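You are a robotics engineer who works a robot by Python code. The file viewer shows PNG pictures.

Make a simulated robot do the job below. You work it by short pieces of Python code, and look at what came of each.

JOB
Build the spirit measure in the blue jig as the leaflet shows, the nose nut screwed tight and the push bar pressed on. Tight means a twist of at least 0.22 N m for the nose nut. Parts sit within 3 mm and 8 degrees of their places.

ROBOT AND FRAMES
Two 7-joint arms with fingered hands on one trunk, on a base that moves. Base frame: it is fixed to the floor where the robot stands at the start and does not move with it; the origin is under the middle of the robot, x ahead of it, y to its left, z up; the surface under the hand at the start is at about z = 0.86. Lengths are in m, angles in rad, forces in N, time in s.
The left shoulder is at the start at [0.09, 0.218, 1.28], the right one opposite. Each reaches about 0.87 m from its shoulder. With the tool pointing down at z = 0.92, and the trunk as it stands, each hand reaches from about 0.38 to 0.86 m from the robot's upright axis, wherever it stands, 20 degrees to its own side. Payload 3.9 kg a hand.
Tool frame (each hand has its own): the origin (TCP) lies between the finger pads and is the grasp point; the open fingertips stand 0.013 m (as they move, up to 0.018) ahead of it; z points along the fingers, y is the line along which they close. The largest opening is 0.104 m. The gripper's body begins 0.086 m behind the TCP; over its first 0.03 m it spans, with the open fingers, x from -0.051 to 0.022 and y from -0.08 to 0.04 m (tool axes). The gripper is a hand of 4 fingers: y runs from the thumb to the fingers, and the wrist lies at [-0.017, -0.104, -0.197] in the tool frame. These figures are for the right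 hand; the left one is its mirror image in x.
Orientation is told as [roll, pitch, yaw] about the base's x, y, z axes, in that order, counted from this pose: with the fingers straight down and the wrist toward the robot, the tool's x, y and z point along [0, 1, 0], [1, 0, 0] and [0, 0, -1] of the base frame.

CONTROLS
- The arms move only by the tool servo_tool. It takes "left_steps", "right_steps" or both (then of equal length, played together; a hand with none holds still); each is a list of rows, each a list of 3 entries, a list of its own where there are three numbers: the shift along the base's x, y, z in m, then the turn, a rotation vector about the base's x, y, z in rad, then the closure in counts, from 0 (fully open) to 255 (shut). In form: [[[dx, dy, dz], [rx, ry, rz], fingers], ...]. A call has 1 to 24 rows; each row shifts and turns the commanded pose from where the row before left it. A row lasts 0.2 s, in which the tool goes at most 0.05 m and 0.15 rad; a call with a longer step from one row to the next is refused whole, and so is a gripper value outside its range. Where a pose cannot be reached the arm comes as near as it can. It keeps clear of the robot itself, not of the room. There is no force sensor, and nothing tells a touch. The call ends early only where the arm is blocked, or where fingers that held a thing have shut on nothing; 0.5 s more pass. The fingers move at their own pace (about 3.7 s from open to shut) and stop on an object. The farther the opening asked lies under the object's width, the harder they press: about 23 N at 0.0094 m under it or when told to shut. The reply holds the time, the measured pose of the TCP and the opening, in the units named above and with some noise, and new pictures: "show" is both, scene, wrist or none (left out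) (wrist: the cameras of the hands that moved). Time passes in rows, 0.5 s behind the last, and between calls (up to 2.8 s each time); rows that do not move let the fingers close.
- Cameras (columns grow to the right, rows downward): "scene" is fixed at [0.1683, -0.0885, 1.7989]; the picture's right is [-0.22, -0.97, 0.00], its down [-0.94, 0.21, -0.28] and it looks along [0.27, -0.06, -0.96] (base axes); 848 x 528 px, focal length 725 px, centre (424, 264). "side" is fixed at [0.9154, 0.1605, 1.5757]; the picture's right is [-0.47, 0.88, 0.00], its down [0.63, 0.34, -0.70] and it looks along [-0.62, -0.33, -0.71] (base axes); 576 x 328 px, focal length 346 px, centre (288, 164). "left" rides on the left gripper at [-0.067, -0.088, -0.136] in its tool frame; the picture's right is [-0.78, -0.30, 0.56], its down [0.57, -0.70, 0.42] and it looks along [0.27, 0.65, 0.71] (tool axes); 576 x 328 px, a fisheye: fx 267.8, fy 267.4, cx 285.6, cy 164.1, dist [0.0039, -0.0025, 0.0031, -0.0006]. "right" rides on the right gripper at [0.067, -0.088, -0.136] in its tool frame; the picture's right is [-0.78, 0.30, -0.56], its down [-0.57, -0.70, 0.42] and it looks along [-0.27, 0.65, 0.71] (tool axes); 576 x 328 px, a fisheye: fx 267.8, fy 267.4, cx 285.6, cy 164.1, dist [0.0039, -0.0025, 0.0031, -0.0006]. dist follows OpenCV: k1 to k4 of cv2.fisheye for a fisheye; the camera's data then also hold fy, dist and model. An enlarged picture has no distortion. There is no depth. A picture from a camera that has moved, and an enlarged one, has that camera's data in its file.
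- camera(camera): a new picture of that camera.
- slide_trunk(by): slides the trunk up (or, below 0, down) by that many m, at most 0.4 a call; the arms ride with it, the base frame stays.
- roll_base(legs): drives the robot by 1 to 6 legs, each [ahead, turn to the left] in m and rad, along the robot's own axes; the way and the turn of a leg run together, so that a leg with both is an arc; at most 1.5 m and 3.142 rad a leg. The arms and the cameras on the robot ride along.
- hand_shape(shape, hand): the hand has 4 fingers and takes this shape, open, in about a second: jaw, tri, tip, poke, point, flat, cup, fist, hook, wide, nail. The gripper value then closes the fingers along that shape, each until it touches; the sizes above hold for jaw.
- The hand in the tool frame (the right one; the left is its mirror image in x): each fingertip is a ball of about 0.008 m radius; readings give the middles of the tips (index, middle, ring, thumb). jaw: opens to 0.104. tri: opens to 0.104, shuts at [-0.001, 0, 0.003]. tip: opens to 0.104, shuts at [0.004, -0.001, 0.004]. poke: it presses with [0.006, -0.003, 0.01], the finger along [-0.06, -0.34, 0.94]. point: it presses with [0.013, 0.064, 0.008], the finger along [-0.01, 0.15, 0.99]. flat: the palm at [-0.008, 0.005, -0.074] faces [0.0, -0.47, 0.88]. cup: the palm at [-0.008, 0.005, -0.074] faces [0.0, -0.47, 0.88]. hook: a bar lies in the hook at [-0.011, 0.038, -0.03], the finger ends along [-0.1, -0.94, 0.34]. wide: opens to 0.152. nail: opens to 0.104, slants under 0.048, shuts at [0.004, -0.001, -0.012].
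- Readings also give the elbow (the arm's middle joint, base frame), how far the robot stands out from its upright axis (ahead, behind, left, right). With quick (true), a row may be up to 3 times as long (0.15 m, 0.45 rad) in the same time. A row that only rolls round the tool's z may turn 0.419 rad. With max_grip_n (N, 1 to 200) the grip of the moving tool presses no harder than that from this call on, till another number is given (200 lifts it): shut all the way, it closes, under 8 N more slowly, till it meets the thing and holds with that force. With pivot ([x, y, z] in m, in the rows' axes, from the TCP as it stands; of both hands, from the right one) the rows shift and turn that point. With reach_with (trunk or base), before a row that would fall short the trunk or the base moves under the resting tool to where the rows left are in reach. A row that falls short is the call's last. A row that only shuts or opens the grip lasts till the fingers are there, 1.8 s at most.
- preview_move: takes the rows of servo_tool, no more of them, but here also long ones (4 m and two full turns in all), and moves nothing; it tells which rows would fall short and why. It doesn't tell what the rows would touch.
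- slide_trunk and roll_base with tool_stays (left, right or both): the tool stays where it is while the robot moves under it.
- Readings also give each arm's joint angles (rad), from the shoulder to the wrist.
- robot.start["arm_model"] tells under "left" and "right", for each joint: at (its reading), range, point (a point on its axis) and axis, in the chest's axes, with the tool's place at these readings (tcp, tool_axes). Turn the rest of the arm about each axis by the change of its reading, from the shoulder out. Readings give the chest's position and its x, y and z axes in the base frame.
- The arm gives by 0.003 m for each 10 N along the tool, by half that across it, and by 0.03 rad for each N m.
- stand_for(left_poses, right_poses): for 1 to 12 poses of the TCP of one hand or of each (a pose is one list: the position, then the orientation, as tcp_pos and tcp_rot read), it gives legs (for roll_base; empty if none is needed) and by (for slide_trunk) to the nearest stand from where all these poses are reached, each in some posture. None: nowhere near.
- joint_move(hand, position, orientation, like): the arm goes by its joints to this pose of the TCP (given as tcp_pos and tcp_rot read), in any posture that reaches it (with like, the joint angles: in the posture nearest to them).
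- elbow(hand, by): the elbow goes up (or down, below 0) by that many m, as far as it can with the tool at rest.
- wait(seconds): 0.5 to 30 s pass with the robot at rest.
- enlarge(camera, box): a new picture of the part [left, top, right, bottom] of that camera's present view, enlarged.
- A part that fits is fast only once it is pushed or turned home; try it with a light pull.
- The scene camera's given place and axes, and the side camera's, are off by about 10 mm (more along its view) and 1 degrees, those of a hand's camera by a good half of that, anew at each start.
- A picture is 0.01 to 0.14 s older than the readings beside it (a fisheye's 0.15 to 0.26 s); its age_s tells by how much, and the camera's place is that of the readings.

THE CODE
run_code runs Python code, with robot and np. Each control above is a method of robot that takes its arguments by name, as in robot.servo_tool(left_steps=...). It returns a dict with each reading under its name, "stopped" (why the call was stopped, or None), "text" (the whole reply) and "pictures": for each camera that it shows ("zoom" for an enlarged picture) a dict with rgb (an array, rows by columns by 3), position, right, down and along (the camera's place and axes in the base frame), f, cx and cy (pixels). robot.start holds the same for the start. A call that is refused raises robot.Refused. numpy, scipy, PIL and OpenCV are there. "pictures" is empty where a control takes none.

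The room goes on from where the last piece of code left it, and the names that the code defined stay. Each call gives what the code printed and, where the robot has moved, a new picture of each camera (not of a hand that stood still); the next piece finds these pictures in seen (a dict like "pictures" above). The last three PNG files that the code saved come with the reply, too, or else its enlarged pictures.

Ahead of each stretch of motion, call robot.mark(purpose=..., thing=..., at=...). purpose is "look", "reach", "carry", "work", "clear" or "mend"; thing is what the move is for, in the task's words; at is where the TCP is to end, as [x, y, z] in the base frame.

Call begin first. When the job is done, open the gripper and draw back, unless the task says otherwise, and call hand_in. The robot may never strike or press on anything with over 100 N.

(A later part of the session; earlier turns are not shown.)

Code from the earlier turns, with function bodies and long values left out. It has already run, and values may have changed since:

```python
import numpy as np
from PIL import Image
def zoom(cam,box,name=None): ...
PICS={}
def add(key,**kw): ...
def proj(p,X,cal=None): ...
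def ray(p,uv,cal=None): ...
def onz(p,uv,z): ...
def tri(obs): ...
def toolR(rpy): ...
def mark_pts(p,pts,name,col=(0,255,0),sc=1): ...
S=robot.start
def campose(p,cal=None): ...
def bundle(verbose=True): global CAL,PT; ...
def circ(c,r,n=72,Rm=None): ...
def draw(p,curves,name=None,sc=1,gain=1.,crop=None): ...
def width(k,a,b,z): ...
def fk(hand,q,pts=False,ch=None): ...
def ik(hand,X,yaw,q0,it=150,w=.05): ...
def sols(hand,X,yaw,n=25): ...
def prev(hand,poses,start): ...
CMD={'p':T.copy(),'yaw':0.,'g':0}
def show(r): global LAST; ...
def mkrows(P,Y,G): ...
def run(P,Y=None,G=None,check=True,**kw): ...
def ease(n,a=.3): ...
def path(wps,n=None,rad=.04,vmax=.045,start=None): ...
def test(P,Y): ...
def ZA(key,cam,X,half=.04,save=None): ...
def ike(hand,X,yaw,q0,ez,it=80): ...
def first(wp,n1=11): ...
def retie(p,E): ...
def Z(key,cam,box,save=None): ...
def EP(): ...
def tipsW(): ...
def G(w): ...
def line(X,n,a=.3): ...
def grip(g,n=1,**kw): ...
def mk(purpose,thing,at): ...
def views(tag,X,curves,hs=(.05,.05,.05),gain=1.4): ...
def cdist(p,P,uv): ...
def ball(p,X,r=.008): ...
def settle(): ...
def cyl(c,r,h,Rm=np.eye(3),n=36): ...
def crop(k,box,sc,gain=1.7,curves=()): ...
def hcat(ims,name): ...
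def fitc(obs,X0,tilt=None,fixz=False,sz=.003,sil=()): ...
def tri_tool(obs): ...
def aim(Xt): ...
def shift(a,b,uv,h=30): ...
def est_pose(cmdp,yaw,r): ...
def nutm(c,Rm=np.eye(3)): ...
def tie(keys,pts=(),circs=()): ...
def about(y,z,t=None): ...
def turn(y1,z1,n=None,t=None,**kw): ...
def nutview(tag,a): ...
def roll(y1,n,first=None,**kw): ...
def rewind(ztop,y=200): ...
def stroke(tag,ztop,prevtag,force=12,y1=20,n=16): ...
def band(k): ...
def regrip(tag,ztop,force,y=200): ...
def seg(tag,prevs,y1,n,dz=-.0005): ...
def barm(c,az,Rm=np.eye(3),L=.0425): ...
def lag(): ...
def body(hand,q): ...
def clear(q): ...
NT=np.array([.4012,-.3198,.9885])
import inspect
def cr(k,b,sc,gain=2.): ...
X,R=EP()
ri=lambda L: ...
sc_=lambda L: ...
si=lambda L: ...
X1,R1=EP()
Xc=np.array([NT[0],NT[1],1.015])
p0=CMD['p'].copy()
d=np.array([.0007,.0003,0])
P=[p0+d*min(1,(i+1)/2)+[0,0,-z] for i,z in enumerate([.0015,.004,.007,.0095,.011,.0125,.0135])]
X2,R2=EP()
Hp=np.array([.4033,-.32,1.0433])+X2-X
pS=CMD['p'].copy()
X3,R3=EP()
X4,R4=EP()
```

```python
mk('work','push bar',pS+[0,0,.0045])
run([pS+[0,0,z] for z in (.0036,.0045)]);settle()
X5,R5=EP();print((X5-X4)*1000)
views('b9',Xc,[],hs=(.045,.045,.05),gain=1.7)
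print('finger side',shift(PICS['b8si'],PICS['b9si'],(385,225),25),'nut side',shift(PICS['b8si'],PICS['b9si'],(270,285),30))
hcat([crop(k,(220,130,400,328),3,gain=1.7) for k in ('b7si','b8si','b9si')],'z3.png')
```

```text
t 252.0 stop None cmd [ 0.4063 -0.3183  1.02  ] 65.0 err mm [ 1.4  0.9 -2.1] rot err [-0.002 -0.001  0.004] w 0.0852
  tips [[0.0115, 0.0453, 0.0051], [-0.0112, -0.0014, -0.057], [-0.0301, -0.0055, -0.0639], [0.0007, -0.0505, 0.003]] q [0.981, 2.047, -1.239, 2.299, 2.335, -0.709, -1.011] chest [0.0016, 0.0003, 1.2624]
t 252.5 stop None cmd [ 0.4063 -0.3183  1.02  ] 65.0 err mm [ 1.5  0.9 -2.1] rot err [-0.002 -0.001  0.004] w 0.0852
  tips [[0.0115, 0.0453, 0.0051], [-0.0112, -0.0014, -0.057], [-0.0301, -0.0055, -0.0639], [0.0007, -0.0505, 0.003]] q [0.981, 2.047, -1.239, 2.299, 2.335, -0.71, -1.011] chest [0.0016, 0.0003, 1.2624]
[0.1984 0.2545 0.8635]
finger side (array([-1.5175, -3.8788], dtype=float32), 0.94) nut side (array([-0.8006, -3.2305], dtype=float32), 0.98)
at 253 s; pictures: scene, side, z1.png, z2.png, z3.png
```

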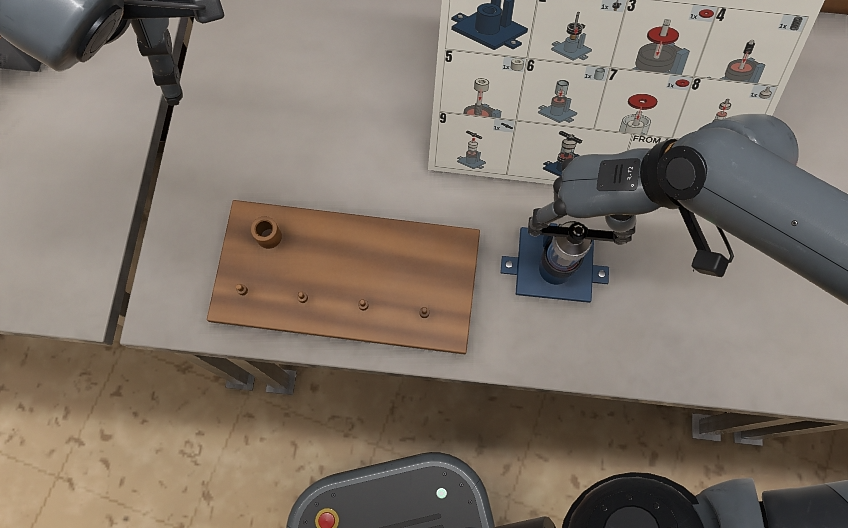

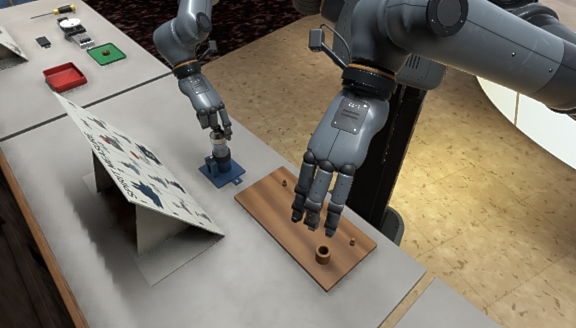

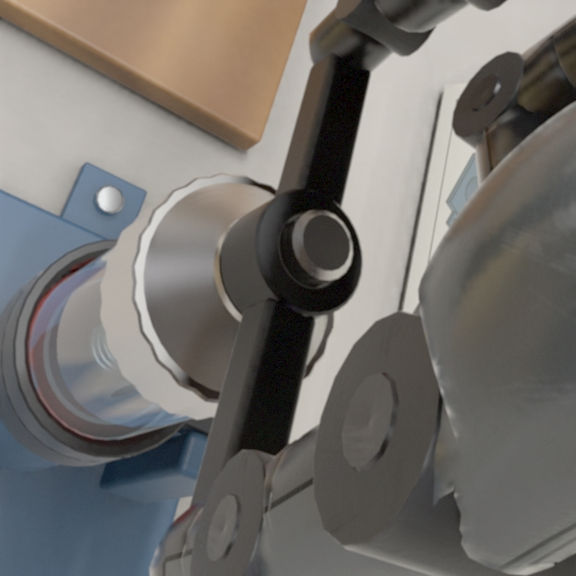

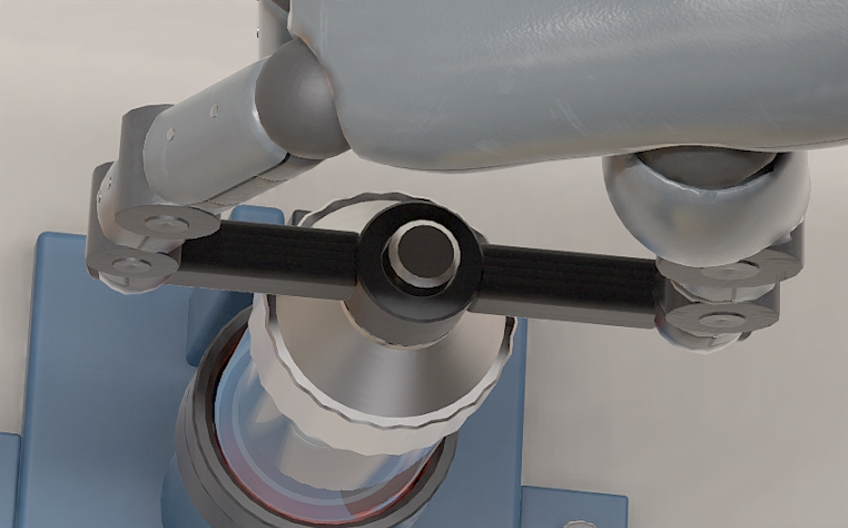

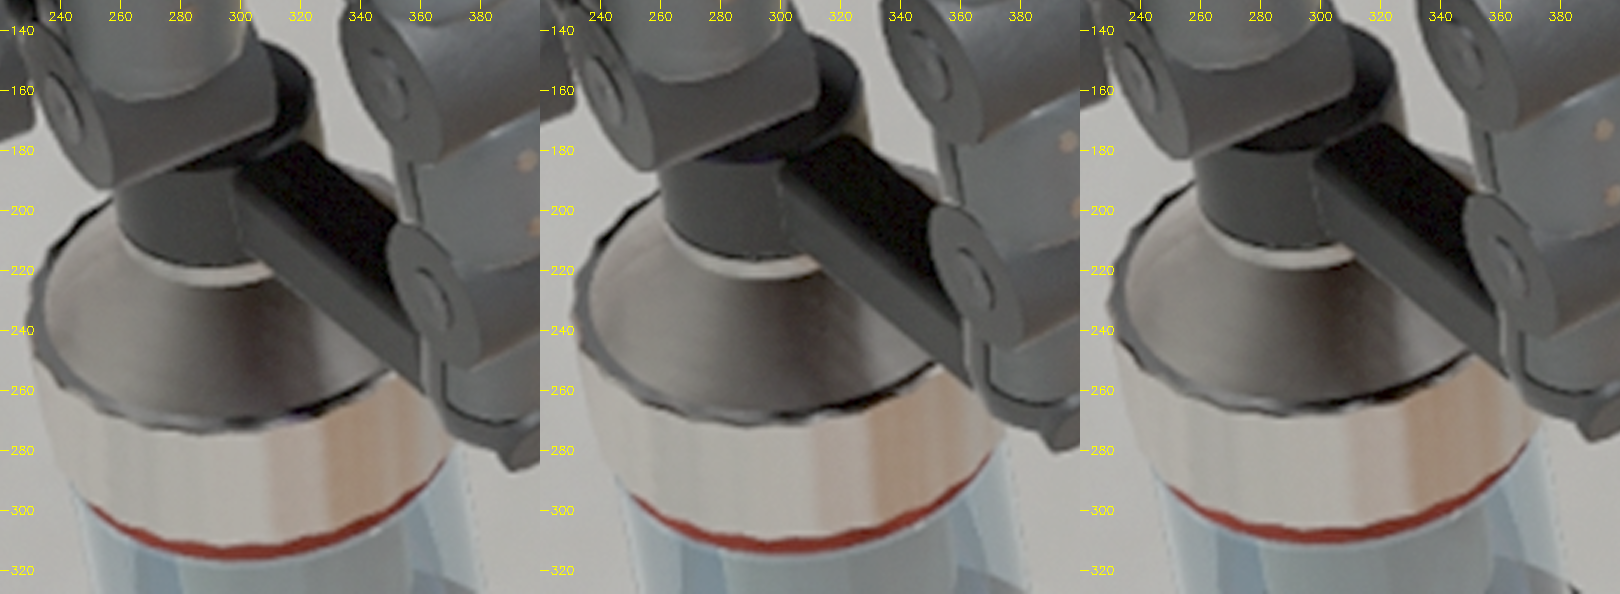

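```python
mk('work','push bar',pS+[0,0,-.0015])
run([pS+[0,0,z] for z in (.003,.001,-.0007,-.0018)])
END=np.array([.39,-.37,1.14])
mk('clear','push bar',END)
grip(0)
print(LAST['right_grip_width'])
if LAST['right_grip_width']<.094: settle()
assert LAST['right_grip_width']>.094
P=path([CMD['p']+[0,0,.07],END],n=9,rad=.03)
run(P);settle()
Xa=np.array([NT[0],NT[1],.95])
ZA('f0sc','scene',Xa,.085);ZA('f0si','side',Xa,.10)
draw('f0sc',[],'z1.png',gain=1.4);draw('f0si',[],'z2.png',sc=2,gain=1.4)
```

```text
t 253.5 stop None cmd [ 0.4063 -0.3183  1.0137] 65.0 err mm [1.3 0.6 2.8] rot err [-0.003  0.001  0.002] w 0.0858
  tips [[0.0115, 0.0453, 0.0051], [-0.0112, -0.0014, -0.057], [-0.0301, -0.0055, -0.0639], [0.0, -0.0507, 0.0035]] q [0.976, 2.04, -1.243, 2.295, 2.328, -0.702, -1.012] chest [-0.0007, 0.0002, 1.2621]
t 255.2 stop None cmd [ 0.4063 -0.3183  1.0137] 65.0 err mm [ 0.2  0.1 -1. ] rot err [-0.002  0.001 -0.   ] w 0.1028
  tips [[0.0118, 0.0571, 0.0026], [-0.0103, -0.0029, -0.046], [-0.0299, -0.0069, -0.0538], [-0.0003, -0.0596, 0.0005]] q [0.972, 2.04, -1.244, 2.297, 2.325, -0.698, -1.009] chest [-0.0002, -0.0, 1.262]
0.1028
t 257.4 stop None cmd [ 0.39 -0.37  1.14] 65.0 err mm [ 0.2 -0.7 -3. ] rot err [-0.002  0.001 -0.   ] w 0.1028
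  tips [[0.0118, 0.0571, 0.0026], [-0.0103, -0.0029, -0.046], [-0.0299, -0.0069, -0.0538], [-0.0003, -0.0596, 0.0005]] q [1.138, 2.264, -1.133, 2.189, 2.585, -1.072, -1.094] chest [-0.0002, -0.0001, 1.262]
t 257.9 stop None cmd [ 0.39 -0.37  1.14] 65.0 err mm [ 0.4 -0.7 -3. ] rot err [-0.002  0.001 -0.   ] w 0.1028
  tips [[0.0118, 0.0571, 0.0026], [-0.0103, -0.0029, -0.046], [-0.0299, -0.0069, -0.0538], [-0.0003, -0.0596, 0.0005]] q [1.136, 2.262, -1.133, 2.189, 2.583, -1.072, -1.094] chest [-0.0002, -0.0001, 1.262]
at 258 s; pictures: scene, right, side, z1.png, z2.png
```

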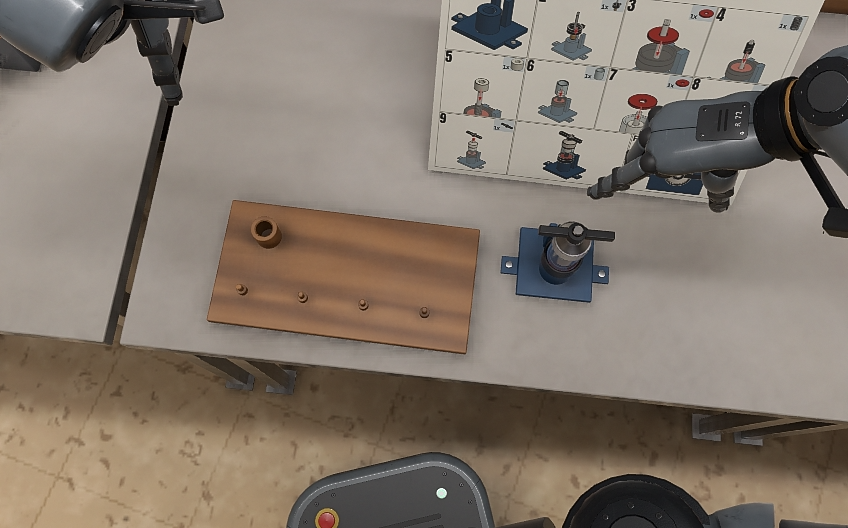

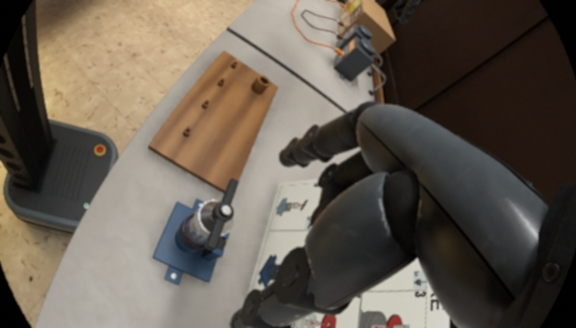

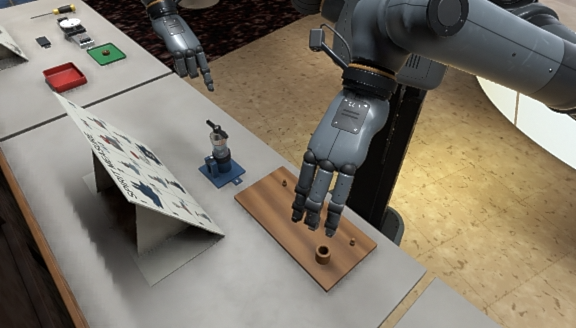

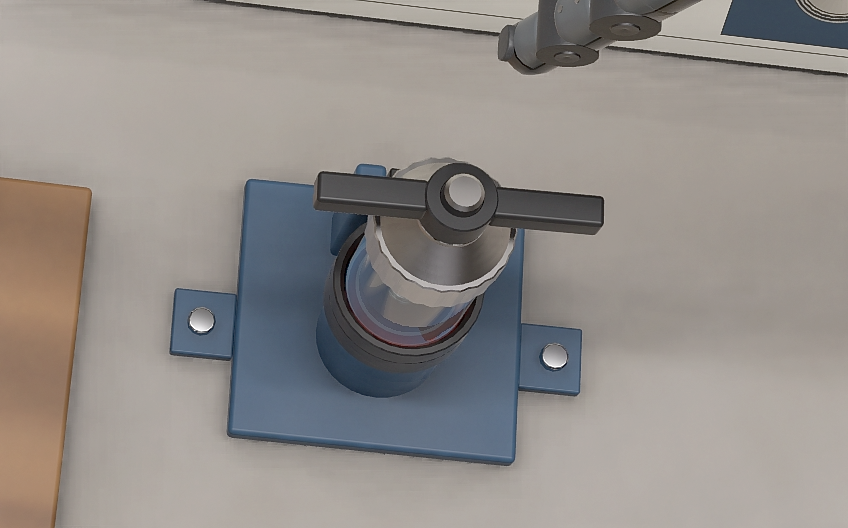

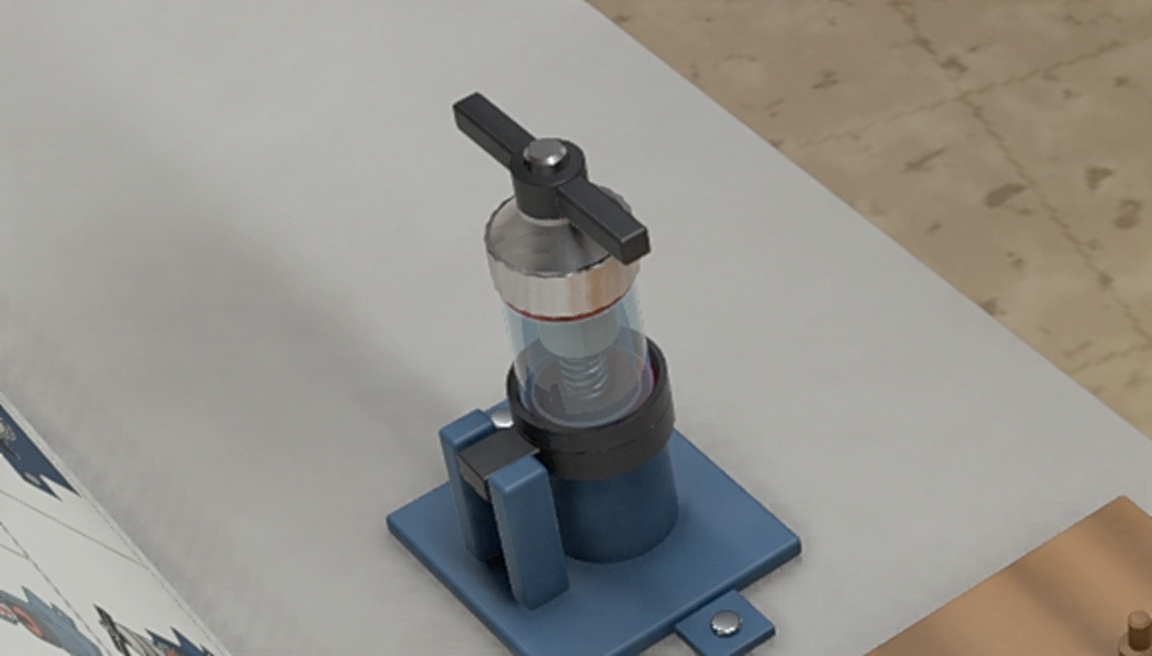

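```python
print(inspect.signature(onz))
print('spigot top',tri([('f0sc',(463,191)),('f0si',(272,75.5))]))
def oz(k,uv,z):
    C,d=ray(PICS[k],uv);return C+d*(z-C[2])/d[2]
a,b=oz('f0sc',(318,186),1.013),oz('f0sc',(603,211),1.013);print('bar az',np.degrees(np.arctan2(*(a-b)[[1,0]])),np.linalg.norm(a-b))
a,b=oz('f0sc',(201,320),.866),oz('f0sc',(554,356),.866);print('ears az',np.degrees(np.arctan2(*(a-b)[[1,0]])),(a+b)/2)
Image.fromarray(np.vstack([S['pictures']['scene']['rgb'],seen['scene']['rgb']])).save('z1.png')
Image.fromarray(np.vstack([S['pictures']['side']['rgb'],seen['side']['rgb']])).save('z2.png')
Z('lf','scene',[435,105,635,195]);draw('lf',[],'z3.png',gain=1.2)
```

```text
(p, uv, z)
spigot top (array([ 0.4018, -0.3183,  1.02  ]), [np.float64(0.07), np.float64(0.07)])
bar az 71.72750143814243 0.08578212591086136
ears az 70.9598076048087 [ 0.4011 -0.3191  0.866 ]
at 258 s; pictures: z1.png, z2.png, z3.png
```

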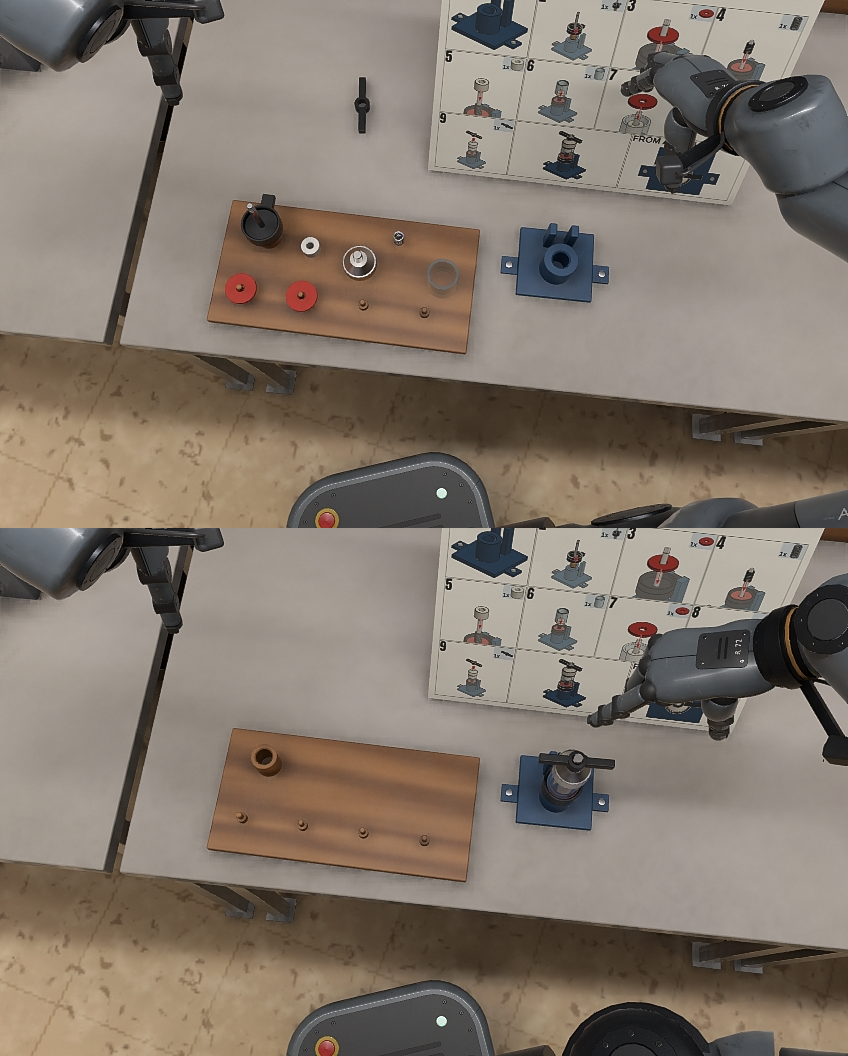

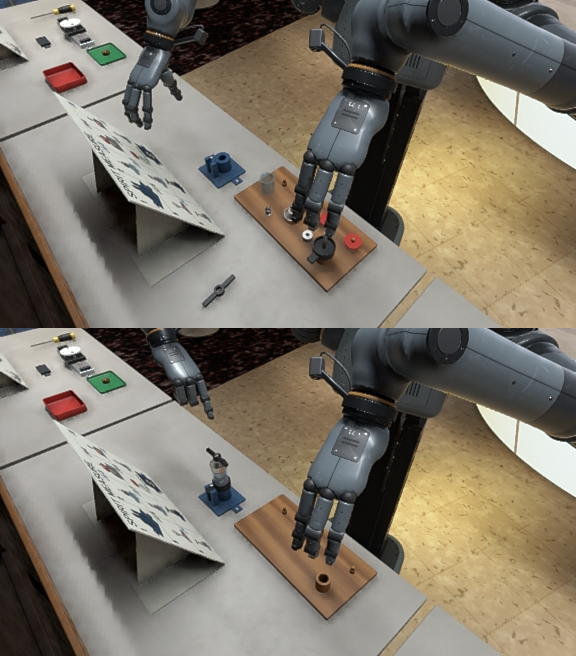

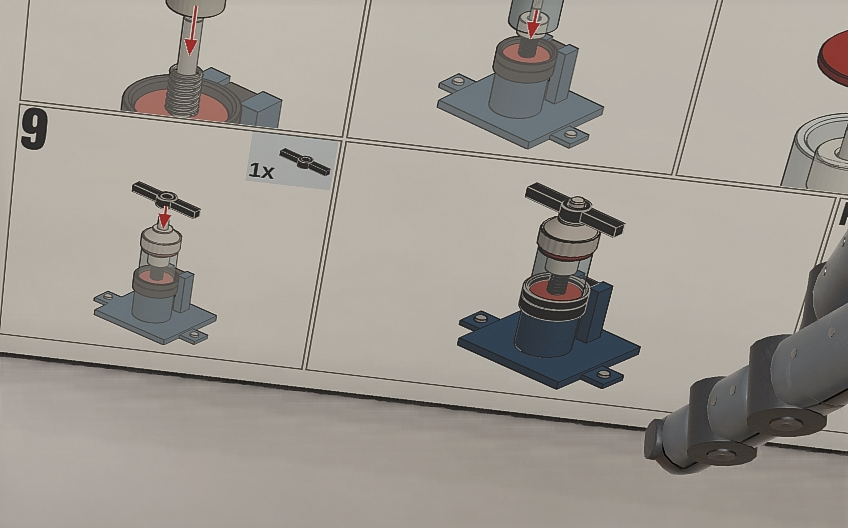

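Request:
hand_in()

```text
Handed in.
```

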